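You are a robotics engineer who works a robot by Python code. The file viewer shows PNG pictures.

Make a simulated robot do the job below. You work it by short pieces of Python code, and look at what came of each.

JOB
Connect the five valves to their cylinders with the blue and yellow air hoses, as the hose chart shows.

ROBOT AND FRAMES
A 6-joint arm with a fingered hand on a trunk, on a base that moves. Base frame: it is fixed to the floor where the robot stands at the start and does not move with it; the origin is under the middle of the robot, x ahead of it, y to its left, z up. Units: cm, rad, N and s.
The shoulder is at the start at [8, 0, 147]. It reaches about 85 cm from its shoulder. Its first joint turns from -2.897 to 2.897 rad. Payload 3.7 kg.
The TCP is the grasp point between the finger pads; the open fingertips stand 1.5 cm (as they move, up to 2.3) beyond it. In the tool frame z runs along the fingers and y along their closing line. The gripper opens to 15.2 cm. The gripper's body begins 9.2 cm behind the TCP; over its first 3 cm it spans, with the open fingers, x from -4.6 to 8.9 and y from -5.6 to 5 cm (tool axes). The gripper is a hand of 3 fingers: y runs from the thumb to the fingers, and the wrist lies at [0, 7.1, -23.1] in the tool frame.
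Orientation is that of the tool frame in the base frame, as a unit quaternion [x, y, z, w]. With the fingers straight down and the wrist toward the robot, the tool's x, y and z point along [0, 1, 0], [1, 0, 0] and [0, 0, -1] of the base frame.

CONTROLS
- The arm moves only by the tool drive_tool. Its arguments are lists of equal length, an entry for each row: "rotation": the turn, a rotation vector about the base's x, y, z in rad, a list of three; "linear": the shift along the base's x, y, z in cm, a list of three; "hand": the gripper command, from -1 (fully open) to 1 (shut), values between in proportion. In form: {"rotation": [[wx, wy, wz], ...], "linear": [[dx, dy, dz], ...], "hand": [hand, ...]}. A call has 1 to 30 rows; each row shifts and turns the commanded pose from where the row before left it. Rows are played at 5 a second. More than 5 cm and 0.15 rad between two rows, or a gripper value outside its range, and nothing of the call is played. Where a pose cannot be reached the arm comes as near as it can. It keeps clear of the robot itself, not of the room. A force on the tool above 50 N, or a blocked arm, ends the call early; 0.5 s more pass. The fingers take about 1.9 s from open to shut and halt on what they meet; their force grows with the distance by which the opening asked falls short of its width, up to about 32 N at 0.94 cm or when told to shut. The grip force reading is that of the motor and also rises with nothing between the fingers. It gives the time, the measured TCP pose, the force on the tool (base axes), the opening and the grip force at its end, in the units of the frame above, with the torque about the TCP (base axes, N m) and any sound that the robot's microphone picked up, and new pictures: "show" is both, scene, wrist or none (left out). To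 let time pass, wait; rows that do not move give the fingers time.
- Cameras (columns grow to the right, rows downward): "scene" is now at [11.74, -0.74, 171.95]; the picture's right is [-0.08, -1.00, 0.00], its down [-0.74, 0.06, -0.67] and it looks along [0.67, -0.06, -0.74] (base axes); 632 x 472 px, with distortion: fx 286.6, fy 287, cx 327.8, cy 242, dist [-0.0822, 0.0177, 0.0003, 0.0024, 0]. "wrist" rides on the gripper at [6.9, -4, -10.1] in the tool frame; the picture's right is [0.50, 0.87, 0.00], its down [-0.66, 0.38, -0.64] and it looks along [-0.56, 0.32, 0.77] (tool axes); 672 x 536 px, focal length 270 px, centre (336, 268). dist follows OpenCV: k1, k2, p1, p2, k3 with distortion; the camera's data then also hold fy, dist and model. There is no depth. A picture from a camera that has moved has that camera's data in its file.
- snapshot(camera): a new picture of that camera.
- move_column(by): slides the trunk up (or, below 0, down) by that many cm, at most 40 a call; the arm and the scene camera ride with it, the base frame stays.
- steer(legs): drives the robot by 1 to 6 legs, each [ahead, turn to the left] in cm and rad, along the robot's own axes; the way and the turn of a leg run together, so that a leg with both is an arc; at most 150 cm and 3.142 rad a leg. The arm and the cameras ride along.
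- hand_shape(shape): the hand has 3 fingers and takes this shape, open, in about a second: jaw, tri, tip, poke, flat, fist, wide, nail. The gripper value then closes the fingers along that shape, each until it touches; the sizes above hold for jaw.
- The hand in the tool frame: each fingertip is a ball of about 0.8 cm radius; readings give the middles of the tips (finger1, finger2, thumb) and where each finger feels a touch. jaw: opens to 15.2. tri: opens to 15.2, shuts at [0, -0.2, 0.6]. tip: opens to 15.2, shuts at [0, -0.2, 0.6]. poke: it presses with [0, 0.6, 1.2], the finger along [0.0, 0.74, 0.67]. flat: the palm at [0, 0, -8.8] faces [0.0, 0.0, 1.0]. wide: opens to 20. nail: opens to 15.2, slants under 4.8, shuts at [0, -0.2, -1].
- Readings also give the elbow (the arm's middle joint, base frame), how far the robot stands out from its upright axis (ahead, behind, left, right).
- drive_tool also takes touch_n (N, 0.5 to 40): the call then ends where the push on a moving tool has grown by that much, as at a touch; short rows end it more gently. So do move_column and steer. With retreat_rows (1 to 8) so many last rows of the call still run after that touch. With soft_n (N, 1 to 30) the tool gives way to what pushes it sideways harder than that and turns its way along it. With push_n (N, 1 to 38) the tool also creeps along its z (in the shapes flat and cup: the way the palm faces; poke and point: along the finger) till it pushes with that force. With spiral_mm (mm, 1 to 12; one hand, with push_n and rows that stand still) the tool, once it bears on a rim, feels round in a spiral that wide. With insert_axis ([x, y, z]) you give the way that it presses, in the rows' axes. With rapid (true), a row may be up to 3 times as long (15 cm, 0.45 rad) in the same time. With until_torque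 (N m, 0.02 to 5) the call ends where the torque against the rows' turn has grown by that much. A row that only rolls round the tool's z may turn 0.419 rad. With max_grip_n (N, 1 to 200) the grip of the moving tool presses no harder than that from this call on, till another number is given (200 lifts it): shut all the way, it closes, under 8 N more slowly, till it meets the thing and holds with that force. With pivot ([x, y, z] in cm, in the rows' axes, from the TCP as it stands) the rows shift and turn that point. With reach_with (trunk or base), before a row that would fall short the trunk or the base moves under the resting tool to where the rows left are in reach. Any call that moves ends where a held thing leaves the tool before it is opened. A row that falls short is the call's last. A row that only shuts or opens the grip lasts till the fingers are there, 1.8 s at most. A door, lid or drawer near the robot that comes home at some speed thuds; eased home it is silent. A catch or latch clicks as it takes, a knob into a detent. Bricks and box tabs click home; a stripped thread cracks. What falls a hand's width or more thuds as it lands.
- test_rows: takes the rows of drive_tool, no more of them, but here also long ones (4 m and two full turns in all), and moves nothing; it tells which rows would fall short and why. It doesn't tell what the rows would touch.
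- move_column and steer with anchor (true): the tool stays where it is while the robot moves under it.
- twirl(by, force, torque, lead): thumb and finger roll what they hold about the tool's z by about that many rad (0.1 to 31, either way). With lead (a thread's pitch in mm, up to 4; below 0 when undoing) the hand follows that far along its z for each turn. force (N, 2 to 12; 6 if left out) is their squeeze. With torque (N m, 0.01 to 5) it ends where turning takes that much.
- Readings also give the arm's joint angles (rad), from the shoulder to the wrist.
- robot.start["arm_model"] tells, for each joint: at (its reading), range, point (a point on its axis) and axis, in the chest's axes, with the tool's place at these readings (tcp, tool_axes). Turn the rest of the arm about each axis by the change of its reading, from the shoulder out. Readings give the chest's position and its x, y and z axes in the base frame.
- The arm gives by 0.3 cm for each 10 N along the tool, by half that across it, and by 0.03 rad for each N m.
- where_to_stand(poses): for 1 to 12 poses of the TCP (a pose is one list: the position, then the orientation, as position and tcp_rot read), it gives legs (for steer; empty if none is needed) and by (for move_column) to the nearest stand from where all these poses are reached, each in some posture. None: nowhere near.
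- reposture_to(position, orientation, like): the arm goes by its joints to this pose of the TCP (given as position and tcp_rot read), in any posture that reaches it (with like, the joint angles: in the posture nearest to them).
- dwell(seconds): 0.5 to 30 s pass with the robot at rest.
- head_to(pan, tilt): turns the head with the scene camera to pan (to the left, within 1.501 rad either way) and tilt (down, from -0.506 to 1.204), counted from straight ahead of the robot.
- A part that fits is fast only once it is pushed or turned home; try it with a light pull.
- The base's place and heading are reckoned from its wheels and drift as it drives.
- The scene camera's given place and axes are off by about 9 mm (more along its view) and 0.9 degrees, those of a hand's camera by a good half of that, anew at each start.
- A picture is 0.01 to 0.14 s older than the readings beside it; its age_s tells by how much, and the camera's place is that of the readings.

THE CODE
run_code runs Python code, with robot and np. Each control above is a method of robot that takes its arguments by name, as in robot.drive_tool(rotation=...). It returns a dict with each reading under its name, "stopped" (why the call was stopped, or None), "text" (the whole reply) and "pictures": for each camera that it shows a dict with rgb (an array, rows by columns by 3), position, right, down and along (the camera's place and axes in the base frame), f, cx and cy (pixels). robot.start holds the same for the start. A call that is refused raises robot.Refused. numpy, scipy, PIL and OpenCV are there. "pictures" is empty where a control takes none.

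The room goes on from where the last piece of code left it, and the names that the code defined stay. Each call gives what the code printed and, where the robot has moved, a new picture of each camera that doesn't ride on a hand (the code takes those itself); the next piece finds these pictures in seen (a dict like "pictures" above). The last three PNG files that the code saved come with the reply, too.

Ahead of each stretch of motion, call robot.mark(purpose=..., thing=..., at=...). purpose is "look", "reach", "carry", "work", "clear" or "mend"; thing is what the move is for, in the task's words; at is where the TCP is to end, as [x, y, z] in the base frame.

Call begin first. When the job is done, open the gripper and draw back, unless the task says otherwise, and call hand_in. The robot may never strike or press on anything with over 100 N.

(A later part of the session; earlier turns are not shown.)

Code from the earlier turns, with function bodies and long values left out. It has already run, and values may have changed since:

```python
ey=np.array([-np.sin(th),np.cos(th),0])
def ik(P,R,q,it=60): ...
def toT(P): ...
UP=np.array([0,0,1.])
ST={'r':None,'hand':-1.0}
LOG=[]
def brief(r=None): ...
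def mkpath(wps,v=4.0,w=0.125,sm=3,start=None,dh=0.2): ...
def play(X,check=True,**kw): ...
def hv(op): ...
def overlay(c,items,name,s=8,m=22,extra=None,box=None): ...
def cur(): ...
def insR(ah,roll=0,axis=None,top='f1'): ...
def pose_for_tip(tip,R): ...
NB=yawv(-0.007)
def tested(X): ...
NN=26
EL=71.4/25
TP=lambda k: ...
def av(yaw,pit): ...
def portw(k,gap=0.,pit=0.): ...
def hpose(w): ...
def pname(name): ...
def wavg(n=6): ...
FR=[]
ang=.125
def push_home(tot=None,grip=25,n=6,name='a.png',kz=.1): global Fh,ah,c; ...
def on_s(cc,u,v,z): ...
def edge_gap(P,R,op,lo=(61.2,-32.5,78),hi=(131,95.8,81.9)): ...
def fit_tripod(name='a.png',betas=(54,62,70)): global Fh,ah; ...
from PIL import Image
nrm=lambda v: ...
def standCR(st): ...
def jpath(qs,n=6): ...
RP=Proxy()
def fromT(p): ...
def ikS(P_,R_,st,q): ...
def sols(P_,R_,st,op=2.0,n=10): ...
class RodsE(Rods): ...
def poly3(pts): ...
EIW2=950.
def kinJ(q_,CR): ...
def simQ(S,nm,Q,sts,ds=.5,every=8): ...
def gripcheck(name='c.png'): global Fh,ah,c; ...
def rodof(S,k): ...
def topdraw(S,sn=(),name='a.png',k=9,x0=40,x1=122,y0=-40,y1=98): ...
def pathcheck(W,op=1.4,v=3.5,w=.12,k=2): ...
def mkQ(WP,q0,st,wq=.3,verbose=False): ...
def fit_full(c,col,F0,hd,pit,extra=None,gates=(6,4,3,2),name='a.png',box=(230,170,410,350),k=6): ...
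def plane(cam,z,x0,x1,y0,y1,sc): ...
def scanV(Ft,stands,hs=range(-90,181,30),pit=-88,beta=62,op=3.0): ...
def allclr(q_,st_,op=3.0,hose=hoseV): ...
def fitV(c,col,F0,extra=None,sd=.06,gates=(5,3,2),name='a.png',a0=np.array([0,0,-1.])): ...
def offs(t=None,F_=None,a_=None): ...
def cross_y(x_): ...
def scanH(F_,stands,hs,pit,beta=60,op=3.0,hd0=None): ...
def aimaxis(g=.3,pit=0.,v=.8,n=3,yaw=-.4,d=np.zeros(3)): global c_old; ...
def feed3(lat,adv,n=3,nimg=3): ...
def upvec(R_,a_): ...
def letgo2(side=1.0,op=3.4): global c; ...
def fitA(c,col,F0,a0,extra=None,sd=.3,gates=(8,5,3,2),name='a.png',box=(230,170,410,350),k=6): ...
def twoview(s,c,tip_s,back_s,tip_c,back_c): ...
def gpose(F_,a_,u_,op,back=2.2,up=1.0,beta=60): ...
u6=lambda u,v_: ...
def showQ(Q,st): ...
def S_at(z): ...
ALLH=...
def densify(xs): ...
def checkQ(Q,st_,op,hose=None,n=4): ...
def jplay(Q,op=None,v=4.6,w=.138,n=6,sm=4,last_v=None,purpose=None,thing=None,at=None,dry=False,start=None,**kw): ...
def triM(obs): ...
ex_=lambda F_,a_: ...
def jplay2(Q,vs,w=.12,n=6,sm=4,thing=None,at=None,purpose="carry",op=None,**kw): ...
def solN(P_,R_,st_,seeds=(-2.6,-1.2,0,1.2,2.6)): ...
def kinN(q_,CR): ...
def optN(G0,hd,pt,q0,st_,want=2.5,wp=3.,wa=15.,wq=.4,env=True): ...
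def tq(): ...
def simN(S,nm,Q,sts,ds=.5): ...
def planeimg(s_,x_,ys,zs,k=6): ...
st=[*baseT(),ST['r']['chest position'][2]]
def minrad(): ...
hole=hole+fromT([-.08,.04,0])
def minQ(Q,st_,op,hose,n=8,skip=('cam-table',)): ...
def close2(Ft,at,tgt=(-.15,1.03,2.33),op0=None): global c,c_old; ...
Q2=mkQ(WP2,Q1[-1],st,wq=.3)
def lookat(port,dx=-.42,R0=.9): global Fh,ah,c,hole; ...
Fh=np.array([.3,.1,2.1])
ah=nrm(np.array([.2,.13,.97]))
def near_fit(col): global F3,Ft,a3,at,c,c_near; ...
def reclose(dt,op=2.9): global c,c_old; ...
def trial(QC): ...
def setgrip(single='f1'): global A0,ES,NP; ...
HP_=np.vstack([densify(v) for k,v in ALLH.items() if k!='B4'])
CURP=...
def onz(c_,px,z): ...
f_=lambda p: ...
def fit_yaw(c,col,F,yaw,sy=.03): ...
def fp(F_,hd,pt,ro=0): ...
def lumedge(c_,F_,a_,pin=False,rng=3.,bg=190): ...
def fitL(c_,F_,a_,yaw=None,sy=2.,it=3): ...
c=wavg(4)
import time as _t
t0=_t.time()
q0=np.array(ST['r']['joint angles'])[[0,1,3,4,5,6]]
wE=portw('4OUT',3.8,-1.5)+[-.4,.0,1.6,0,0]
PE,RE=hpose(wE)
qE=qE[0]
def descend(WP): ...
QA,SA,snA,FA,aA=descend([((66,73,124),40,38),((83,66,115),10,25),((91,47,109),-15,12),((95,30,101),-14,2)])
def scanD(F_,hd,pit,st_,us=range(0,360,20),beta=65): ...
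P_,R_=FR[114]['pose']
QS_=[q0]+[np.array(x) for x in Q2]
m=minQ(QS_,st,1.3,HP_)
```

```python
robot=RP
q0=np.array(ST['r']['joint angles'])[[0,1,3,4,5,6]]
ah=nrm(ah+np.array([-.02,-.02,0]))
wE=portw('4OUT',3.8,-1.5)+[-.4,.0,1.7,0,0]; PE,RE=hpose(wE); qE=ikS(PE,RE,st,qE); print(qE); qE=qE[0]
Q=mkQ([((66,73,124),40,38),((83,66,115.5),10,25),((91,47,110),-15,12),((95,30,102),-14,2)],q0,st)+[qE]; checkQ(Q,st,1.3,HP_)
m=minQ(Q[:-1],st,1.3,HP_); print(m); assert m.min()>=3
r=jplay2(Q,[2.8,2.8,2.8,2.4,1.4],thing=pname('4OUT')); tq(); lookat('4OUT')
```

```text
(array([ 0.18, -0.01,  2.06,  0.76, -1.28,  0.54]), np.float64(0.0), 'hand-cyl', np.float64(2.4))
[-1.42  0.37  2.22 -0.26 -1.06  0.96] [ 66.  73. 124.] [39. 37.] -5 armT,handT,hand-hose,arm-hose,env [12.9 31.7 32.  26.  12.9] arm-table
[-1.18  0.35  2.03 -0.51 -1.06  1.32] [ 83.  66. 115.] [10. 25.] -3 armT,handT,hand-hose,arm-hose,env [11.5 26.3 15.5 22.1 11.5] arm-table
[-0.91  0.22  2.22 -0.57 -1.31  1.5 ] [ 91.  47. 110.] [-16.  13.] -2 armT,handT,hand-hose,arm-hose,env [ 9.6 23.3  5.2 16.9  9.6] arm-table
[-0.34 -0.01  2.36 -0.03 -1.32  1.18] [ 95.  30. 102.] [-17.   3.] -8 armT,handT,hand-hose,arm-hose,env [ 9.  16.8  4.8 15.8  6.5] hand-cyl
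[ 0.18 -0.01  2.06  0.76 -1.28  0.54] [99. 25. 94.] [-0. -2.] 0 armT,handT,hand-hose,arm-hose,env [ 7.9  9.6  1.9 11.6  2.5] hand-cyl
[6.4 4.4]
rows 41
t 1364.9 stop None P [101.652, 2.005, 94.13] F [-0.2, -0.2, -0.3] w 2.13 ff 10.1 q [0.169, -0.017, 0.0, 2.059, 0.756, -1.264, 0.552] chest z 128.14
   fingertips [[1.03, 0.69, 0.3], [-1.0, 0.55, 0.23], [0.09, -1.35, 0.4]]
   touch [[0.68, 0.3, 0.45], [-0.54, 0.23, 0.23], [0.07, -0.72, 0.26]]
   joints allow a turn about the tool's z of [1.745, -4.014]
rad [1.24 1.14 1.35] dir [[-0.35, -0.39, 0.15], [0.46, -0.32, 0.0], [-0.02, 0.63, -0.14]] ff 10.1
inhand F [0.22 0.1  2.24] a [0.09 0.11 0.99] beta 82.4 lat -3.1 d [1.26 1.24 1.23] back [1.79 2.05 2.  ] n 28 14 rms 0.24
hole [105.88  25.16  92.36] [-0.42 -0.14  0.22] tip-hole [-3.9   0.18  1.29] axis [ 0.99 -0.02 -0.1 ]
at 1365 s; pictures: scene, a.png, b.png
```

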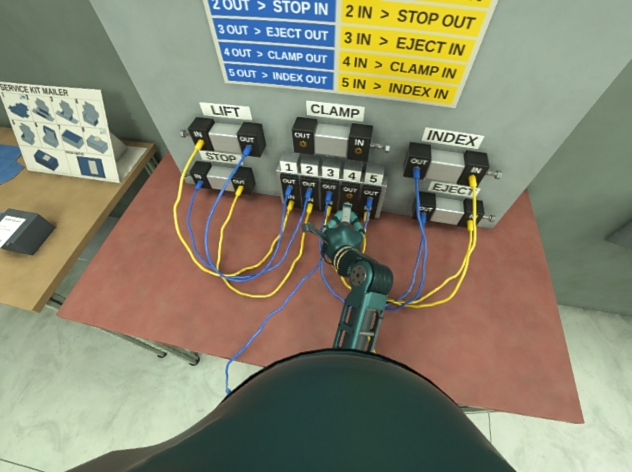

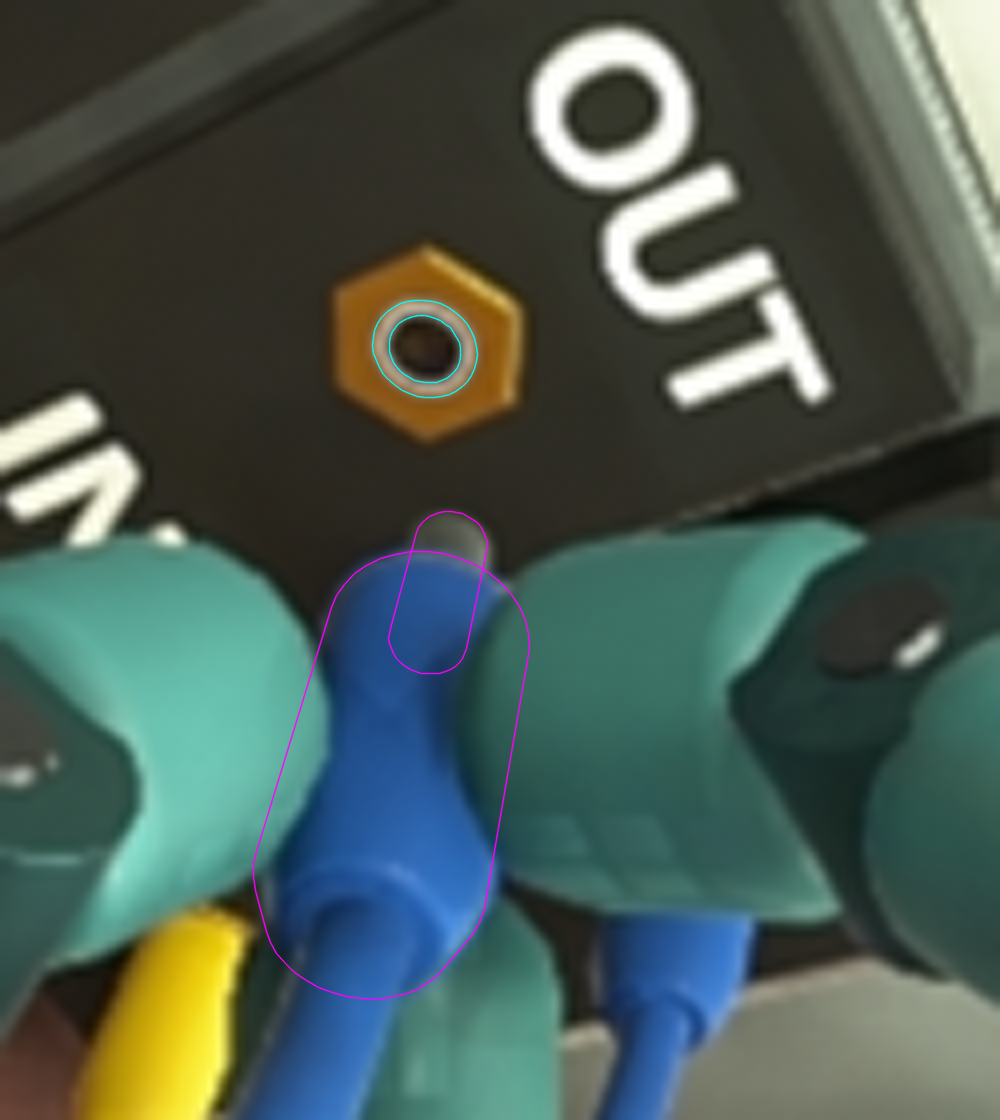

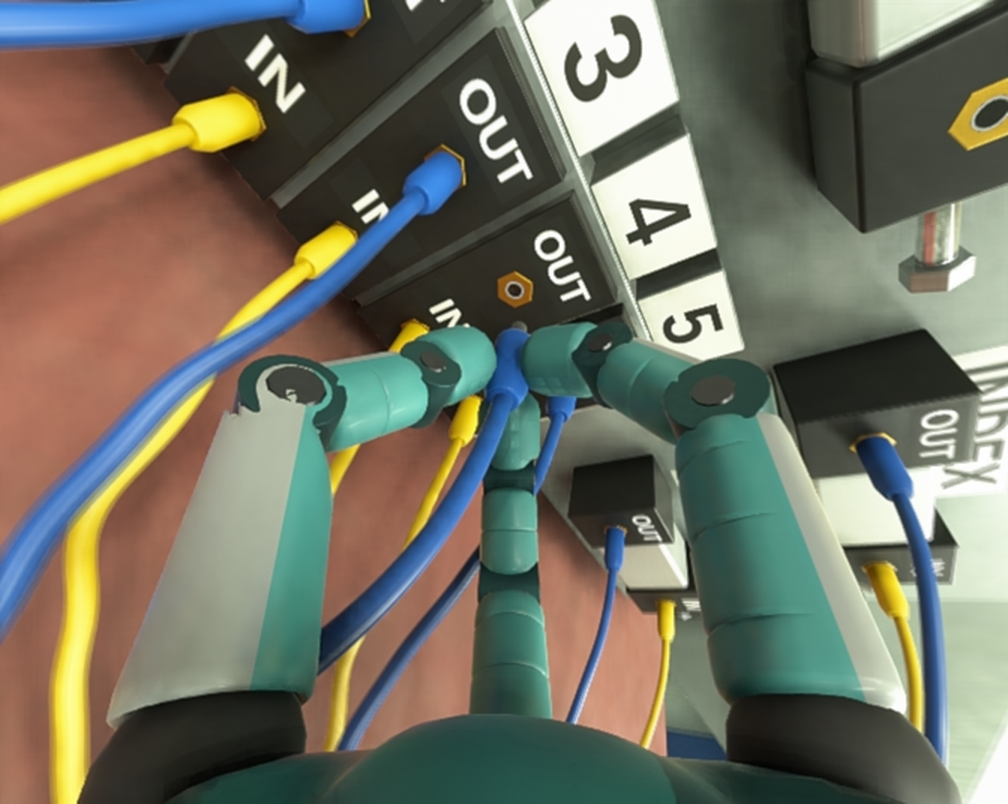

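```python
robot=RP
fit_tripod(name=None,betas=(76,82,88)) if False else None
Ri=insR(ah,0.,fromT(av(-.4,-2.)))
print(ikS(pose_for_tip(hole-.35*NB,Ri),Ri,st,qE))
robot.mark(purpose="carry",thing=pname(CURP),at=pose_for_tip(hole-.4*NB,Ri).tolist())
aimaxis(.4,-2.)
overlay(c,[(cur()[0]+cur()[1]@Fh,cur()[1]@ah)],'b.png',8,box=(290,170,415,290))
```

```text
(array([ 0.17,  0.04,  1.87,  0.82, -1.14,  0.4 ]), np.float64(0.0), 'hand-cyl', np.float64(-0.8))
t 1367.0 stop None P [105.013, 1.231, 92.6] F [-1.41, 0.58, -0.1] w 1.96 ff 9.9 q [0.176, 0.052, 0.0, 1.868, 0.827, -1.145, 0.398] chest z 128.14
   fingertips [[1.03, 0.69, 0.3], [-1.0, 0.55, 0.23], [0.09, -1.35, 0.4]]
   touch [[0.66, 0.33, 0.36], [-0.53, 0.32, 0.35], [0.05, -0.81, 0.33]]
   joints allow a turn about the tool's z of [1.745, -4.014]
inhand F [0.19 0.19 2.34] a [0.07 0.15 0.99] beta 82.2 lat -5.5 d [1.26 1.24 1.23] back [1.88 2.11 2.15] n 31 0 rms 0.23
t 1367.0 hole [105.88  25.16  92.38] px [347.3  214.37] tip-hole [-0.24 -0.09  0.  ] px [0.17 3.45] axis [ 1.   -0.04 -0.04] F [-1.51  0.24 -0.1 ]
d23 2.2 offset(touch) 0.26 offset(fit) 0.57 top 1.24 True
[0.57 0.56 0.74]
at 1367 s; pictures: scene, a.png, b.png
```

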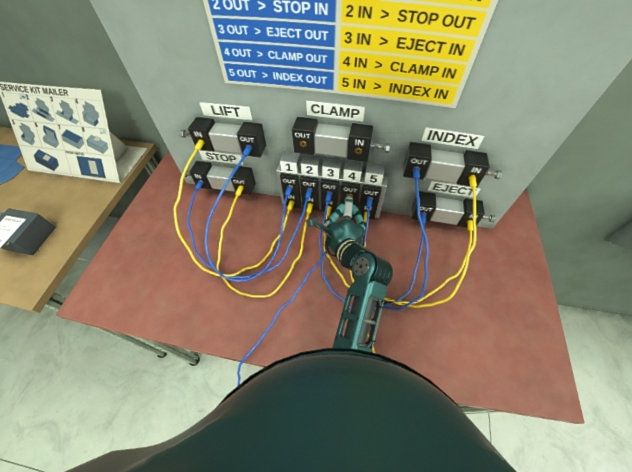

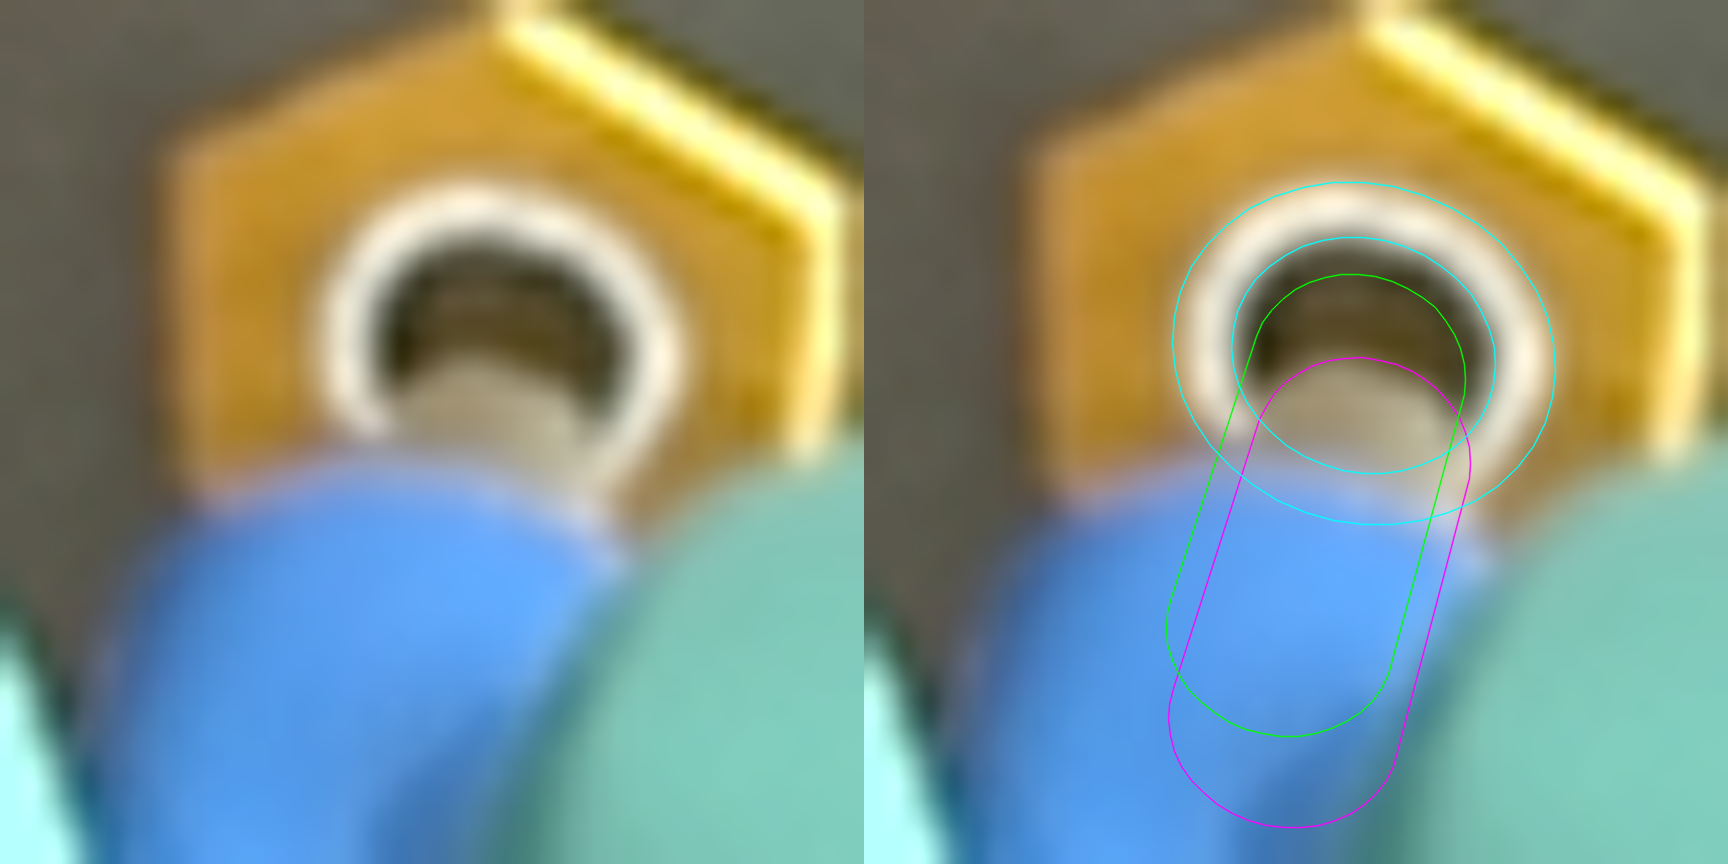

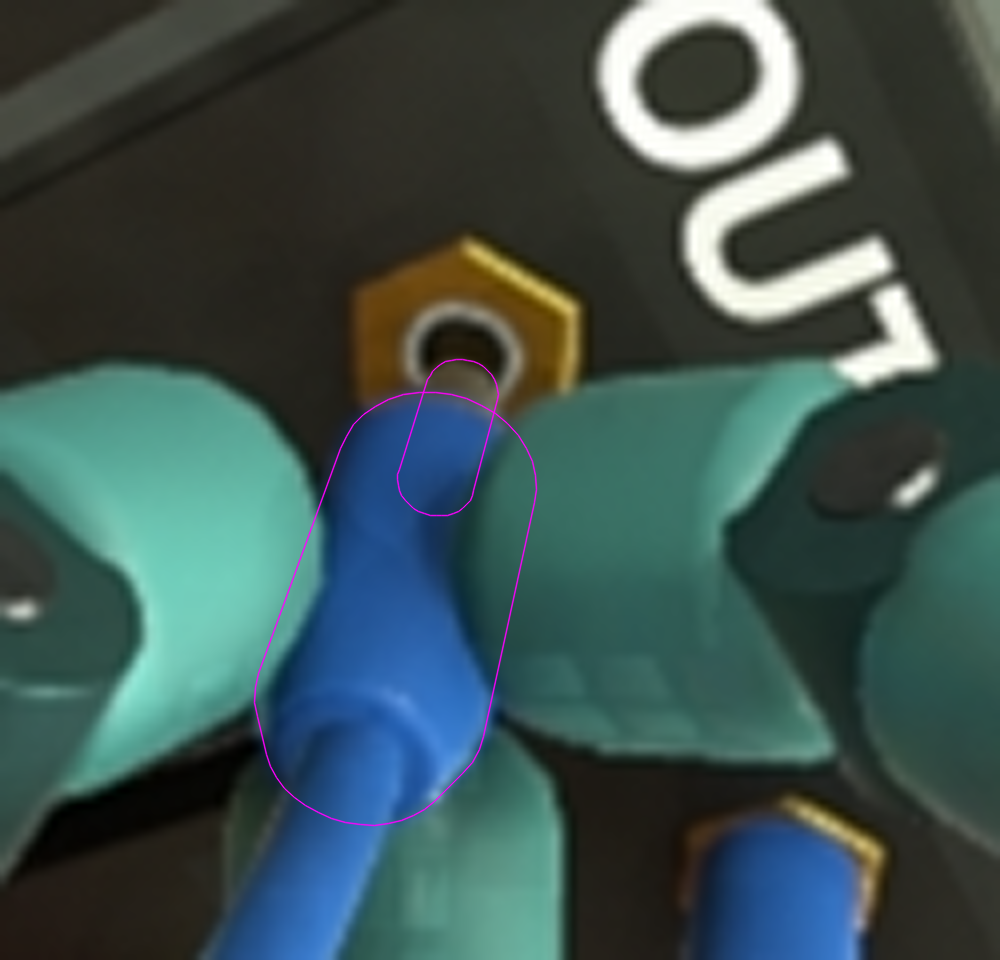

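```python
robot=RP
robot.mark(purpose="work",thing="plug in: "+pname(CURP),at=(cur()[0]+.6*NB).tolist())
feed3((.07,-.02),.62)
```

```text
t 1368.5 stop None P [105.695, 1.07, 92.72] F [-1.41, 0.48, 0.1] w 1.85 ff 10.2 q [0.169, 0.07, 0.0, 1.85, 0.824, -1.141, 0.403] chest z 128.15
   fingertips [[1.08, 0.54, 0.46], [-1.0, 0.55, 0.23], [0.04, -1.48, 0.46]]
   touch [[0.61, 0.3, 0.54], [-0.48, 0.28, 0.29], [0.1, -0.91, 0.43]]
   joints allow a turn about the tool's z of [1.745, -4.014]
inhand F [0.22 0.17 2.3 ] a [0.06 0.17 0.98] beta 82.4 lat -6.6 d [1.17 1.31 1.33] back [1.7  2.04 2.09] n 35 0 rms 0.24
t 1368.5 hole [105.88  25.16  92.5 ] px [346.49 221.4 ] tip-hole [0.32 0.   0.03] px [ 1.26 -3.28] axis [ 1.   -0.06 -0.04] F [-1.48  0.15  0.1 ]
d23 2.29 offset(touch) 0.32 offset(fit) 0.66 top 1.21 True
[0.66 0.55 0.69]
at 1369 s; pictures: scene, a.png
```

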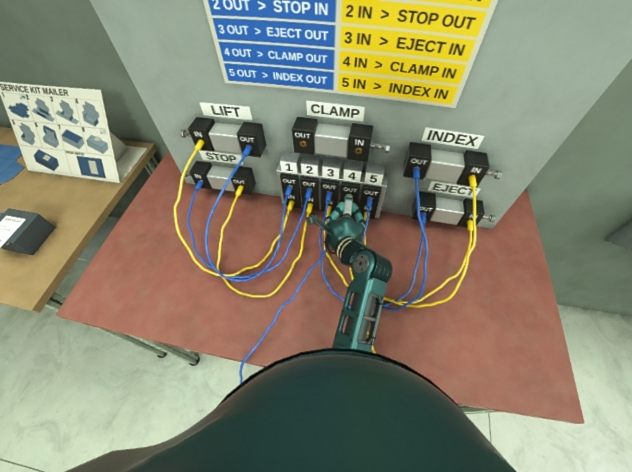

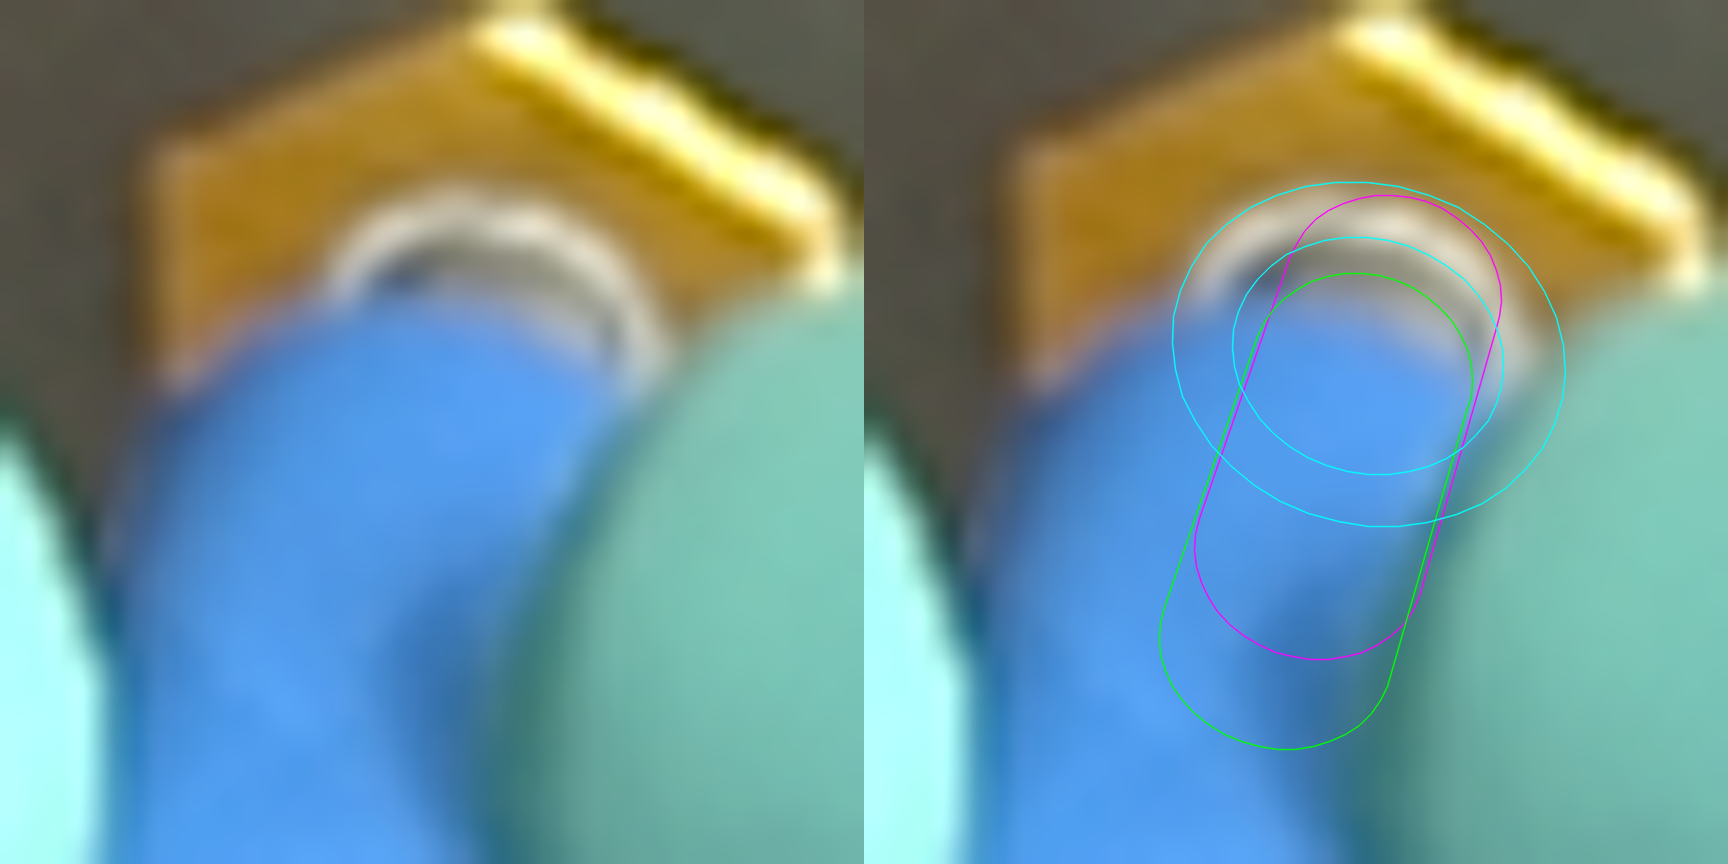

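```python
robot=RP
push_home(tot=1.95,grip=24,kz=0)
```

```text
travel 1.95
t 1370.8 stop None P [106.639, 0.783, 92.62] F [-15.23, 1.89, 0.8] w 1.79 ff 23.8 q [0.168, 0.11, 0.0, 1.792, 0.829, -1.131, 0.393] chest z 128.17
   mean force [-16.14, 1.96, 0.86]
   fingertips [[0.97, 0.57, 0.24], [-0.9, 0.53, 0.3], [0.01, -1.27, 0.37]]
   touch [[0.61, 0.37, 0.38], [-0.53, 0.34, 0.3], [0.16, -0.95, 0.24]]
   joints allow a turn about the tool's z of [1.745, -4.014]
   heard snap
inhand F [0.16 0.2  2.23] a [0.05 0.16 0.98] beta 82.6 lat -6.7 d [1.14 1.15 1.15] back [1.86 1.9  2.08] n 27 0 rms 0.17
tip-hole [ 1.33 -0.15 -0.11] axis [ 1.   -0.06 -0.04] F [-16.16  -1.77   0.86] HEARD snap
t 1372.3 stop None P [106.599, 0.802, 92.56] F [9.04, -2.58, 1.2] w 1.75 ff 24.0 q [0.168, 0.089, 0.0, 1.819, 0.827, -1.122, 0.389] chest z 128.19
   mean force [8.6, -2.16, 0.48]
   fingertips [[0.91, 0.62, 0.37], [-0.9, 0.53, 0.3], [0.03, -1.33, 0.43]]
   touch [[0.6, 0.31, 0.31], [-0.37, 0.26, 0.25], [0.14, -0.83, 0.42]]
   joints allow a turn about the tool's z of [1.745, -4.014]
pull [ 8.87 -0.14  0.48] moved [-0.09 -0.02 -0.03]
at 1372 s; pictures: scene, a.png
```

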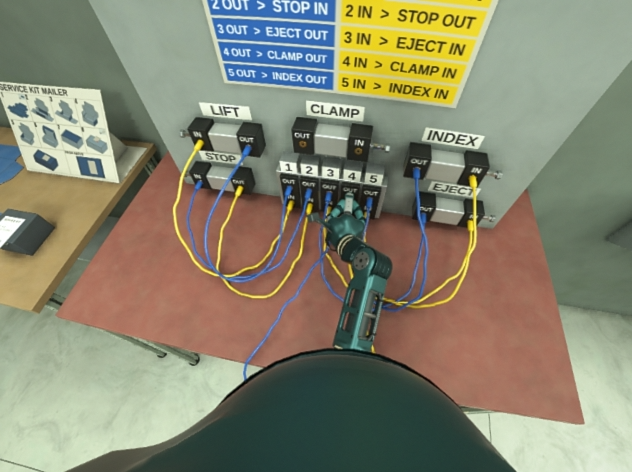

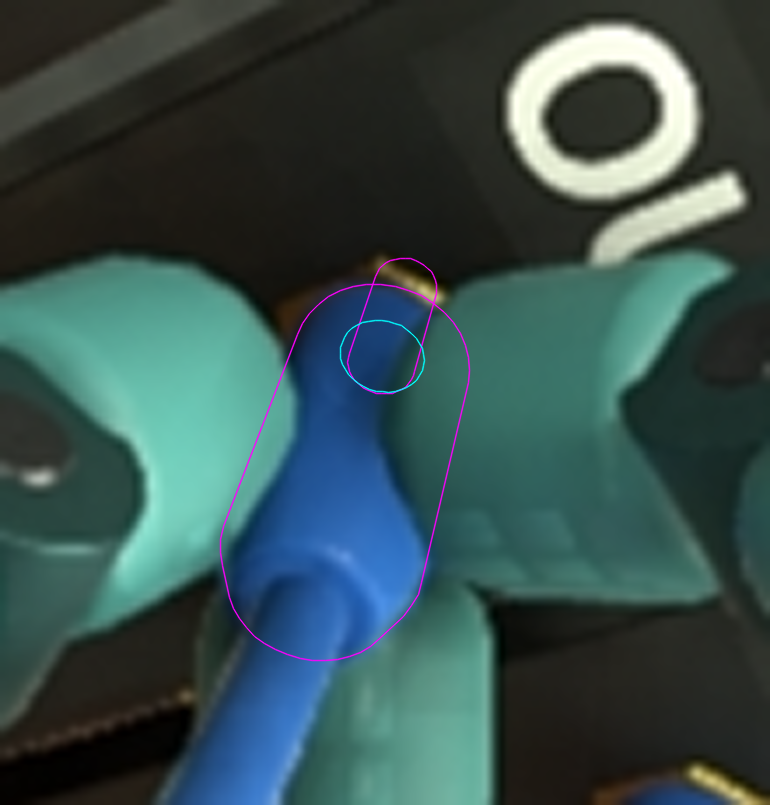

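```python
robot=RP
letgo2(0.,2.9); brief()
P,R=cur(); q0=np.array(ST['r']['joint angles'])[[0,1,3,4,5,6]]
qa=ikS(P+3.5*UP-3*NB,R,st,q0)[0]; qb=ikS(P+9*UP-6.5*NB+2*ey,R,st,qa)[0]; checkQ([q0,qa,qb],st,2.9,HP_)
print(minQ([qa,qb],st,2.9,HP_))
r=jplay2([q0,qa,qb],[1.6,2.5],thing="the plugged hose",purpose="clear",sm=3)
c=wavg(3); Image.fromarray(c['rgb']).resize((1008,804),Image.LANCZOS).save('a.png')
sc_=robot.snapshot(camera='scene')['pictures']['scene']; Image.fromarray(sc_['rgb'][140:430,120:460]).resize((1020,870),Image.LANCZOS).save('b.png')
```

```text
t 1375.1 stop None P [103.829, 1.485, 94.71] F [-0.31, 0.4, -0.5] w 2.88 ff 0.1 q [0.176, 0.03, 0.0, 1.974, 0.801, -1.197, 0.463] chest z 128.22
   fingertips [[2.01, 1.23, 0.68], [-1.99, 1.19, 0.56], [0.02, -2.31, 0.63]]
   joints allow a turn about the tool's z of [1.745, -4.014]
[ 0.19 -0.02  2.18  0.78 -1.31  0.56] [98. 25. 98.] [-4. -2.] 0 armT,handT,hand-hose,arm-hose,env [ 7.8 10.8  2.  10.9  0.9] hand-cyl
[ 0.12 -0.03  2.43  0.7  -1.46  0.77] [ 94.  27. 104.] [-4. -2.] 0 armT,handT,hand-hose,arm-hose,env [ 8.8 14.8  6.8 12.9  4.2] hand-cyl
[3.8 5.9]
rows 8
t 1378.3 stop None P [97.72, 5.071, 103.76] F [-0.2, 0.1, -0.1] w 2.87 ff 0.0 q [0.124, -0.024, 0.0, 2.428, 0.7, -1.466, 0.768] chest z 128.22
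   fingertips [[2.01, 1.23, 0.68], [-1.99, 1.19, 0.56], [0.02, -2.31, 0.63]]
   joints allow a turn about the tool's z of [1.571, -4.189]
at 1378 s; pictures: scene, c.png, a.png, b.png
```

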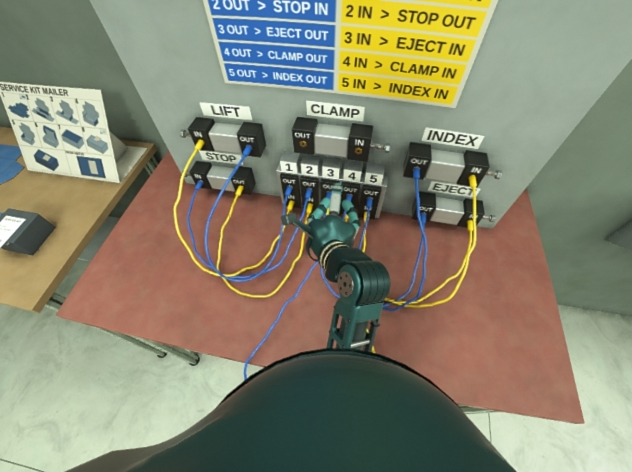

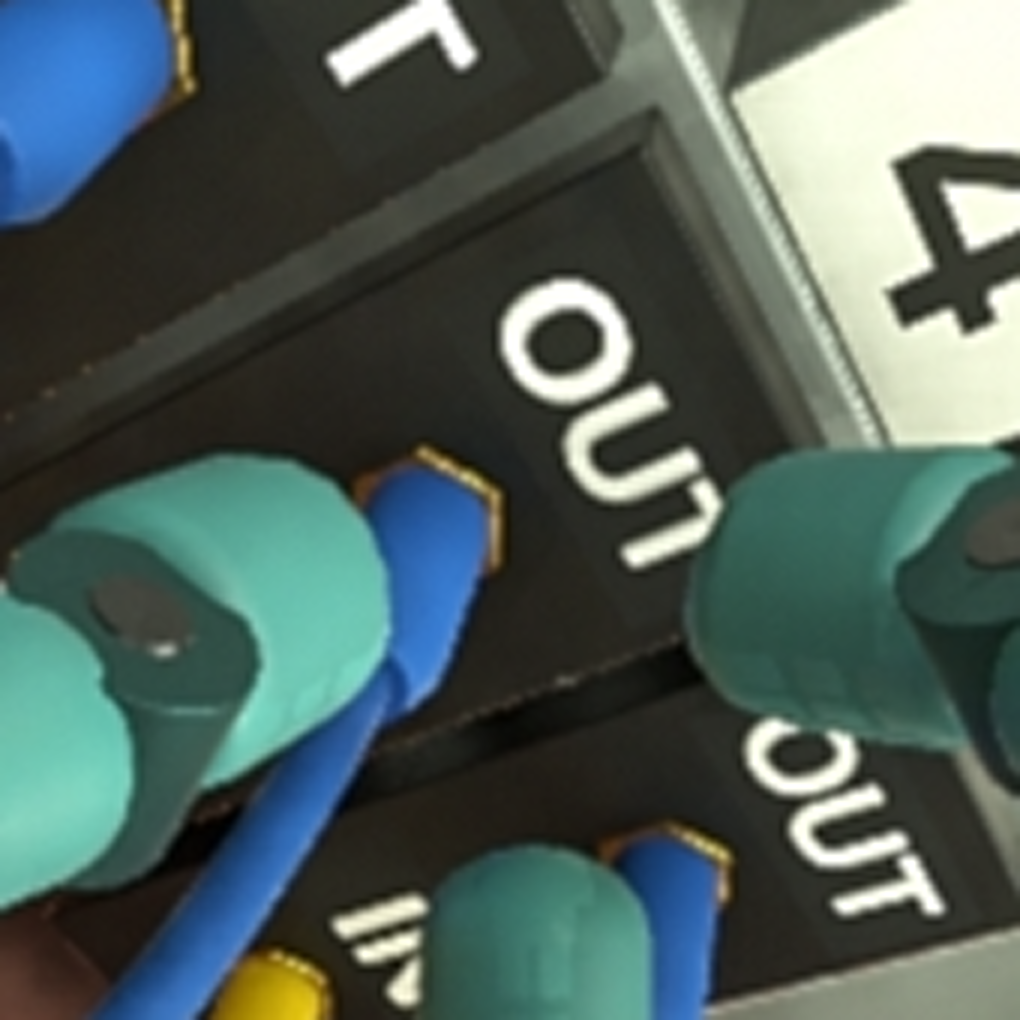

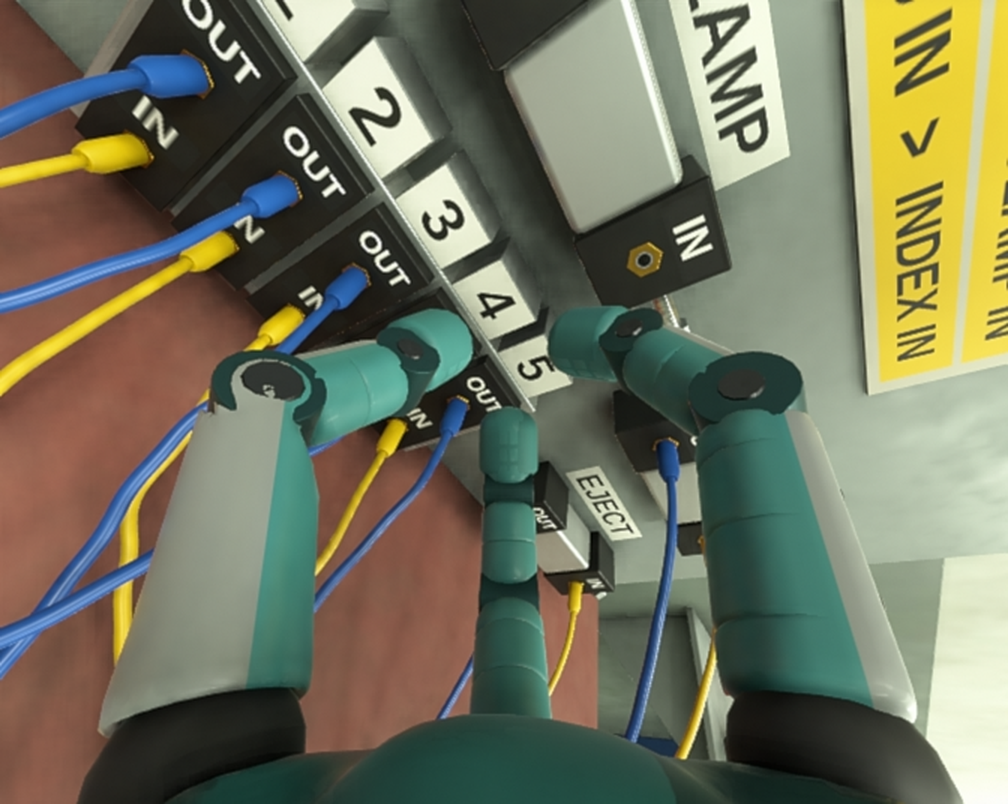

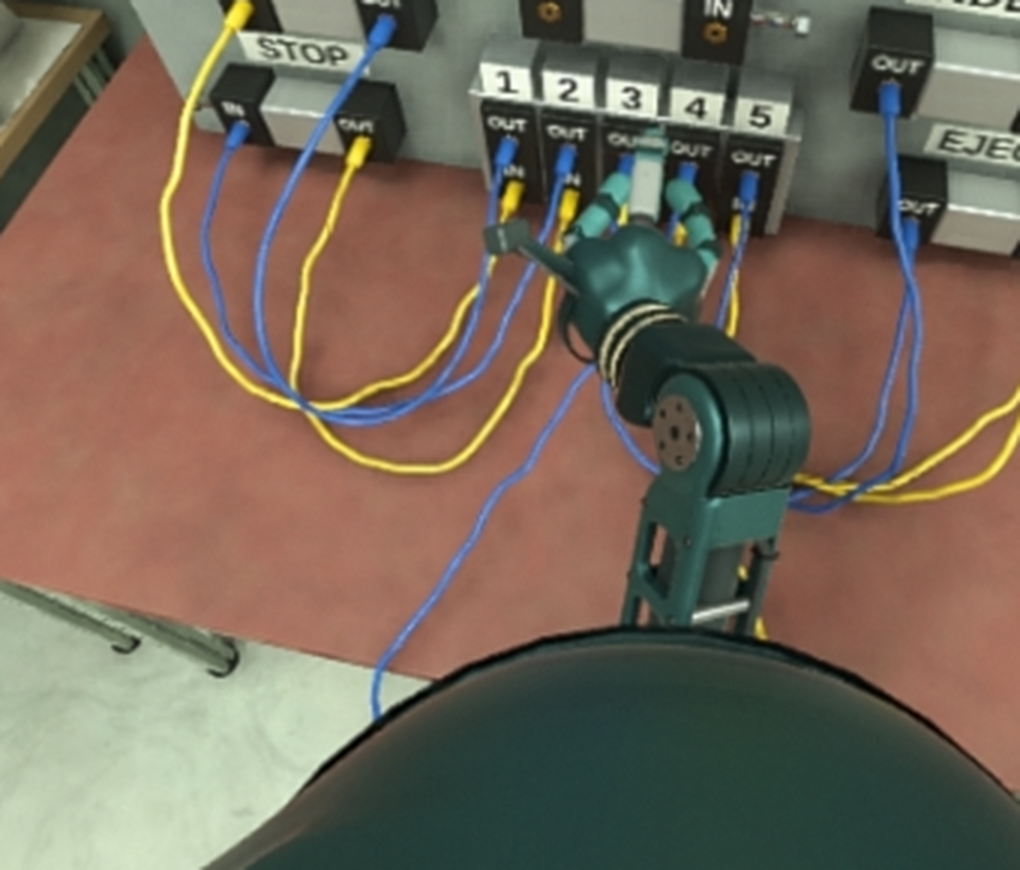

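```python
robot=RP
px=lambda u,v:(120+(u+.5)/3-.5,140+(v+.5)/3-.5)
pts=[on_s(sc_,*px(u,v),z) for u,v,z in ((585,375,85),(530,465,82.5),(490,503,82.3),(440,592,82.3),(400,642,82.3),(383,668,81.5))]; print(np.round(pts,1))
print([on_s(sc_,*px(u,v),81.9).round(1) for u,v in ((100,603),(300,657),(420,677))])
pp=[TP('4OUT')+[-.5,0,0],TP('4OUT')+[-5,0,-.2]]+pts[:5]; L_=np.linalg.norm(np.diff(pp,axis=0),axis=1).sum(); print(L_)
hd=ang(pts[4]-pts[2])[0]; e=pts[4]; dd=av(hd,0)
x=poly3([p.tolist() for p in pp]+[(e+dd*5+[0,0,-2.5]).tolist(),(e+dd*8.5+[0,0,-9]).tolist(),(e+dd*11+[0,0,-22]).tolist()])
S=RodsE({'B4':x},fixed=(),eiw=EIW2); S.clamp('B4L',TP('4OUT')-np.array([.5,0,0]),np.array([1.,0,0]))
for i in range(60): S.step()
Fd,ad=S.pose('B4R'); print('tail',Fd.round(1),ang(ad).round(0)); ALLH['B4']=rodof(S,'B4'); print(ALLH['B4'][-10:].round(1))
HALL=np.vstack([densify(v) for v in ALLH.values()]); HP_=np.vstack([densify(v) for k,v in ALLH.items() if k!='B4'])
scanD(tuple(Fd.round(1)),*ang(ad),st,us=range(150,250,10))
for l in LOG:
    if 1272<l['time']<1291: print(l['time'],toT(np.array(l['position'])).round(1),np.round(l['joint angles'],2)[[0,1,3,4,5,6]],l['grip_width'])
```

```text
[[86.4 32.2 85. ]
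 [78.3 35.4 82.5]
 [74.4 38.  82.3]
 [66.4 40.  82.3]
 [62.1 42.  82.3]
 [60.  42.9 81.5]]
[array([59.9, 67.5, 81.9]), array([59.4, 49.5, 81.9]), array([59.9, 39.8, 81.9])]
49.09245443937332
tail [54.7 44.  61.7] [156. -81.]
[[64.4 39.7 83.2]
 [61.9 40.8 82.5]
 [59.8 41.7 80.7]
 [58.3 42.4 78.3]
 [57.3 42.8 75.7]
 [56.6 43.1 73. ]
 [56.  43.4 70.2]
 [55.5 43.6 67.4]
 [55.1 43.8 64.5]
 [54.7 44.  61.7]]
(np.float64(54.7), np.float64(44.0), np.float64(61.7)) 128.22
    (190, [-1.74, -0.08, 1.45, -0.59, -1.96, -0.4], 8.4, 5.54)
    (200, [-1.78, -0.15, 1.51, -0.66, -1.86, -0.49], 8.4, 5.34)
    (210, [-1.81, -0.22, 1.57, -0.73, -1.75, -0.58], 8.1, 5.02)
    (220, [-1.83, -0.28, 1.61, -0.79, -1.62, -0.65], 7.5, 4.58)
1272.6 [104.   41.9  92.7] [-0.33  0.18  1.68  0.41 -0.79  0.82] 1.57
1273.9 [103.9  41.9  92.6] [-0.34  0.16  1.7   0.39 -0.78  0.84] 1.53
1276.7 [100.9  42.4  94.8] [-0.39  0.11  1.86  0.31 -0.86  0.94] 3.18
1280.7 [62.6 72.8 99.2] [-1.37  0.16  2.08 -0.25 -1.51  0.09] 3.66
1284.3 [48.  53.2 63.4] [-1.85  0.14  1.2  -0.63 -1.79 -0.61] 4.5
1286.3 [52.8 57.5 62.9] [-1.68  0.26  1.01 -0.68 -1.64 -0.71] 3.44
1288.0 [52.9 57.4 62.8] [-1.67  0.26  1.02 -0.68 -1.64 -0.72] 2.02
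1290.1 [53.  57.  63.2] [-1.67  0.24  1.05 -0.68 -1.66 -0.73] 2.21
at 1378 s; pictures: none, as the robot has not moved
```

```python
robot=RP
Fd=np.array([53.8,44.8,60.8]); ad=av(156,-80)
def pre_of(F_,a_,u_,d=4.5,dz=-1.5,beta=65):
    Pg,Rg=gpose(fromT(np.array(F_,float)),fromT(a_),fromT(av(u_,0)),3.3,back=2.15,up=1.2,beta=beta); return Pg,Rg,Pg+d*fromT(av(u_,0))+dz*UP
for zc in (128.2,132,135):
    s_=list(st[:3])+[zc]; print('trunk',zc)
    for u_ in (195,205,215,225):
        Pg,Rg,Pp_=pre_of(Fd,ad,u_); CR=standCR(s_)
        o=[ik(CR[1].T@(P_-CR[0]),CR[1].T@Rg,np.array([-1.8,-.15,1.5,-.66,-1.8,-.5])) for P_ in (Pg,Pp_)]
        print('  B',u_,[(q_.round(2).tolist(),round(e,2)) for q_,e in o])
    for u_ in (130,145,160,175):
        Pg,Rg,Pp_=pre_of((53.8,3,61),av(200,-80),u_); CR=standCR(s_)
        o=[ik(CR[1].T@(P_-CR[0]),CR[1].T@Rg,np.array([1.73,-.2,1.67,.71,-1.7,1.7])) for P_ in (Pg,Pp_)]
        print('  Y',u_,[(q_.round(2).tolist(),round(e,2)) for q_,e in o])
    for k in ('CLAMP_OUT','CLAMP_IN'):
        print('  ',k,sols(*hpose(portw(k,3.8,-1.5)+[-.4,0,1.,0,0]),s_))
```

```text
trunk 128.2
  B 195 [([-1.77, -0.09, 1.43, -0.6, -1.89, -0.42], np.float64(0.0)), ([-1.95, -0.06, 1.33, -0.49, -1.92, -0.23], np.float64(0.0))]
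  B 205 [([-1.81, -0.15, 1.49, -0.67, -1.79, -0.5], np.float64(0.0)), ([-2.01, -0.14, 1.41, -0.57, -1.85, -0.31], np.float64(0.0))]
  B 215 [([-1.84, -0.22, 1.54, -0.74, -1.67, -0.58], np.float64(0.0)), ([-2.06, -0.22, 1.48, -0.64, -1.76, -0.38], np.float64(0.0))]
  B 225 [([-1.85, -0.29, 1.58, -0.8, -1.53, -0.66], np.float64(0.0)), ([-2.09, -0.31, 1.53, -0.72, -1.65, -0.44], np.float64(0.0))]
  Y 130 [([0.7, -0.59, 1.65, 1.86, 0.92, 2.12], np.float64(0.0)), ([2.79, -0.7, 1.58, 1.44, -0.84, 1.35], np.float64(0.0))]
  Y 145 [([1.54, -0.62, 1.68, 0.34, -0.06, 3.0], np.float64(0.94)), ([2.68, -0.61, 1.61, 1.24, -0.96, 1.48], np.float64(0.0))]
  Y 160 [([1.98, -0.56, 1.7, 1.13, -0.63, 1.9], np.float64(0.0)), ([2.55, -0.51, 1.61, 1.1, -1.08, 1.56], np.float64(0.0))]
  Y 175 [([2.08, -0.48, 1.69, 1.02, -0.97, 1.81], np.float64(0.0)), ([2.41, -0.4, 1.58, 0.99, -1.22, 1.6], np.float64(0.0))]
   CLAMP_OUT [([-0.19, 0.23, 2.33, 0.48, -1.49, 0.99], 9.6)]
   CLAMP_IN [([0.27, 0.22, 2.34, 0.86, -1.65, 0.79], 9.6)]
trunk 132
  B 195 [([-1.77, -0.03, 1.21, -0.57, -1.75, -0.32], np.float64(0.0)), ([-1.95, 0.01, 1.09, -0.47, -1.77, -0.15], np.float64(0.0))]
  B 205 [([-1.81, -0.1, 1.27, -0.65, -1.66, -0.41], np.float64(0.0)), ([-2.01, -0.08, 1.18, -0.55, -1.71, -0.22], np.float64(0.0))]
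  B 215 [([-1.84, -0.17, 1.33, -0.73, -1.56, -0.48], np.float64(0.0)), ([-2.06, -0.16, 1.25, -0.63, -1.63, -0.28], np.float64(0.0))]
  B 225 [([-1.85, -0.23, 1.37, -0.81, -1.43, -0.55], np.float64(0.0)), ([-2.09, -0.24, 1.31, -0.72, -1.53, -0.34], np.float64(0.0))]
  Y 130 [([0.7, -0.52, 1.44, 1.76, 0.89, 2.29], np.float64(0.0)), ([2.79, -0.61, 1.36, 1.56, -0.84, 1.18], np.float64(0.0))]
  Y 145 [([1.54, -0.54, 1.48, 2.86, -0.07, 0.47], np.float64(1.08)), ([2.68, -0.53, 1.39, 1.34, -0.92, 1.32], np.float64(0.0))]
  Y 160 [([1.98, -0.5, 1.5, 1.31, -0.59, 1.68], np.float64(0.0)), ([2.55, -0.43, 1.4, 1.17, -1.02, 1.42], np.float64(0.0))]
  Y 175 [([2.08, -0.42, 1.49, 1.1, -0.9, 1.66], np.float64(0.0)), ([2.41, -0.33, 1.37, 1.04, -1.14, 1.47], np.float64(0.0))]
   CLAMP_OUT [([-0.19, 0.14, 2.26, 0.49, -1.36, 0.91], 12.7)]
   CLAMP_IN [([0.27, 0.13, 2.28, 0.86, -1.55, 0.67], 12.7)]
trunk 135
  B 195 [([-1.77, 0.03, 1.0, -0.56, -1.63, -0.24], np.float64(0.0)), ([-1.95, 0.09, 0.84, -0.46, -1.62, -0.07], np.float64(0.0))]
  B 205 [([-1.81, -0.04, 1.07, -0.65, -1.55, -0.32], np.float64(0.0)), ([-2.01, -0.0, 0.96, -0.54, -1.58, -0.14], np.float64(0.0))]
  B 215 [([-1.84, -0.11, 1.13, -0.74, -1.45, -0.39], np.float64(0.0)), ([-2.06, -0.09, 1.04, -0.63, -1.51, -0.2], np.float64(0.0))]
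  B 225 [([-1.85, -0.17, 1.18, -0.83, -1.34, -0.45], np.float64(0.0)), ([-2.09, -0.17, 1.1, -0.73, -1.43, -0.25], np.float64(0.0))]
  Y 130 [([0.7, -0.44, 1.25, 1.66, 0.87, 2.44], np.float64(0.0)), ([2.79, -0.52, 1.16, 1.66, -0.84, 1.02], np.float64(0.0))]
  Y 145 [([1.55, -0.47, 1.3, 2.86, -0.19, 0.38], np.float64(2.93)), ([2.68, -0.45, 1.2, 1.43, -0.9, 1.17], np.float64(0.0))]
  Y 160 [([1.98, -0.43, 1.32, 1.48, -0.57, 1.47], np.float64(0.0)), ([2.55, -0.36, 1.2, 1.25, -0.98, 1.28], np.float64(0.0))]
  Y 175 [([2.08, -0.36, 1.31, 1.19, -0.85, 1.52], np.float64(0.0)), ([2.41, -0.26, 1.18, 1.1, -1.08, 1.34], np.float64(0.0))]
   CLAMP_OUT [([-0.19, 0.08, 2.2, 0.5, -1.25, 0.85], 15.6)]
   CLAMP_IN [([0.27, 0.07, 2.21, 0.86, -1.47, 0.58], 15.6)]
at 1378 s; pictures: none, as the robot has not moved
```

```python
robot=RP
CURP='CLAMP_OUT'; COL='B'
q0=np.array(ST['r']['joint angles'])[[0,1,3,4,5,6]]; ug=fromT(av(206,0))
Pg,Rg,Pp_=pre_of(Fd,ad,206,d=5.,dz=-1.); qp_=ikS(Pp_,Rg,st,np.array([-2.01,-.14,1.41,-.57,-1.85,-.31]))[0]
Fh=np.array([.35,.2,2.1]); ah=nrm(np.array([.3,.17,.94]))
QR=[q0,np.array([-.6,.2,2.44,.1,-1.7,.75]),np.array([-1.4,.1,2.22,-.25,-1.7,.25]),np.array([-1.92,-.05,1.82,-.5,-1.85,-.15]),qp_]
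checkQ(QR,st,4.5,HALL); m=minQ(QR[:-1],st,4.,HALL); print(m)
if m.min()>=3:
    ps=jpath(QR,6); W=[(P_,R_,None if i<9 else hv(2.9+(4.8-2.9)*min(1,(i-8)/10)),[3.6,4.,3.6,2.4][i//6]) for i,(P_,R_) in enumerate(ps)]
    X=tested(mkpath(W,w=.13,sm=4)); robot.mark(purpose="reach",thing="the free end of the blue hose from valve 4",at=Pg.tolist())
    r=play(X,max_grip_n=14); brief(); c=wavg(4); c_pre=c
    overlay(c,[(fromT(Fd),fromT(ad))],'a.png',4,box=(200,130,470,380))
    Image.fromarray(c['rgb']).resize((1008,804),Image.LANCZOS).save('b.png')
```

```text
[-0.6   0.2   2.44  0.1  -1.7   0.75] [ 91.  48. 109.] [25. 13.] -25 armT,handT,hand-hose,arm-hose,env [ 8.9 19.1  3.9 13.2  6.6] hand-cyl
[-1.4   0.1   2.22 -0.25 -1.7   0.25] [63. 68. 98.] [80. -3.] -59 armT,handT,hand-hose,arm-hose,env [ 9.2 10.7  5.  12.6  9.2] arm-table
[-1.92 -0.05  1.82 -0.5  -1.85 -0.15] [45. 58. 75.] [112. -49.] -80 armT,handT,hand-hose,arm-hose,env [10.9  6.7 11.2 14.1 -6.1] cam-table
[-2.04 -0.15  1.44 -0.57 -1.87 -0.31] [50. 43. 62.] [128. -82.] -78 armT,handT,hand-hose,arm-hose,env [  9.3   9.4   3.2  10.3 -14.1] cam-table
[6.2 3.7]
t 1386.4 stop None P [57.646, 29.926, 61.85] F [-0.2, 0.2, -0.5] w 4.61 ff 0.1 q [-2.026, -0.157, 0.0, 1.443, -0.571, -1.859, -0.314] chest z 128.22
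   fingertips [[2.84, 1.57, 0.74], [-2.82, 1.58, 0.7], [-0.02, -3.19, 0.57]]
   joints allow a turn about the tool's z of [3.316, -2.269]
at 1386 s; pictures: scene, a.png, b.png
```

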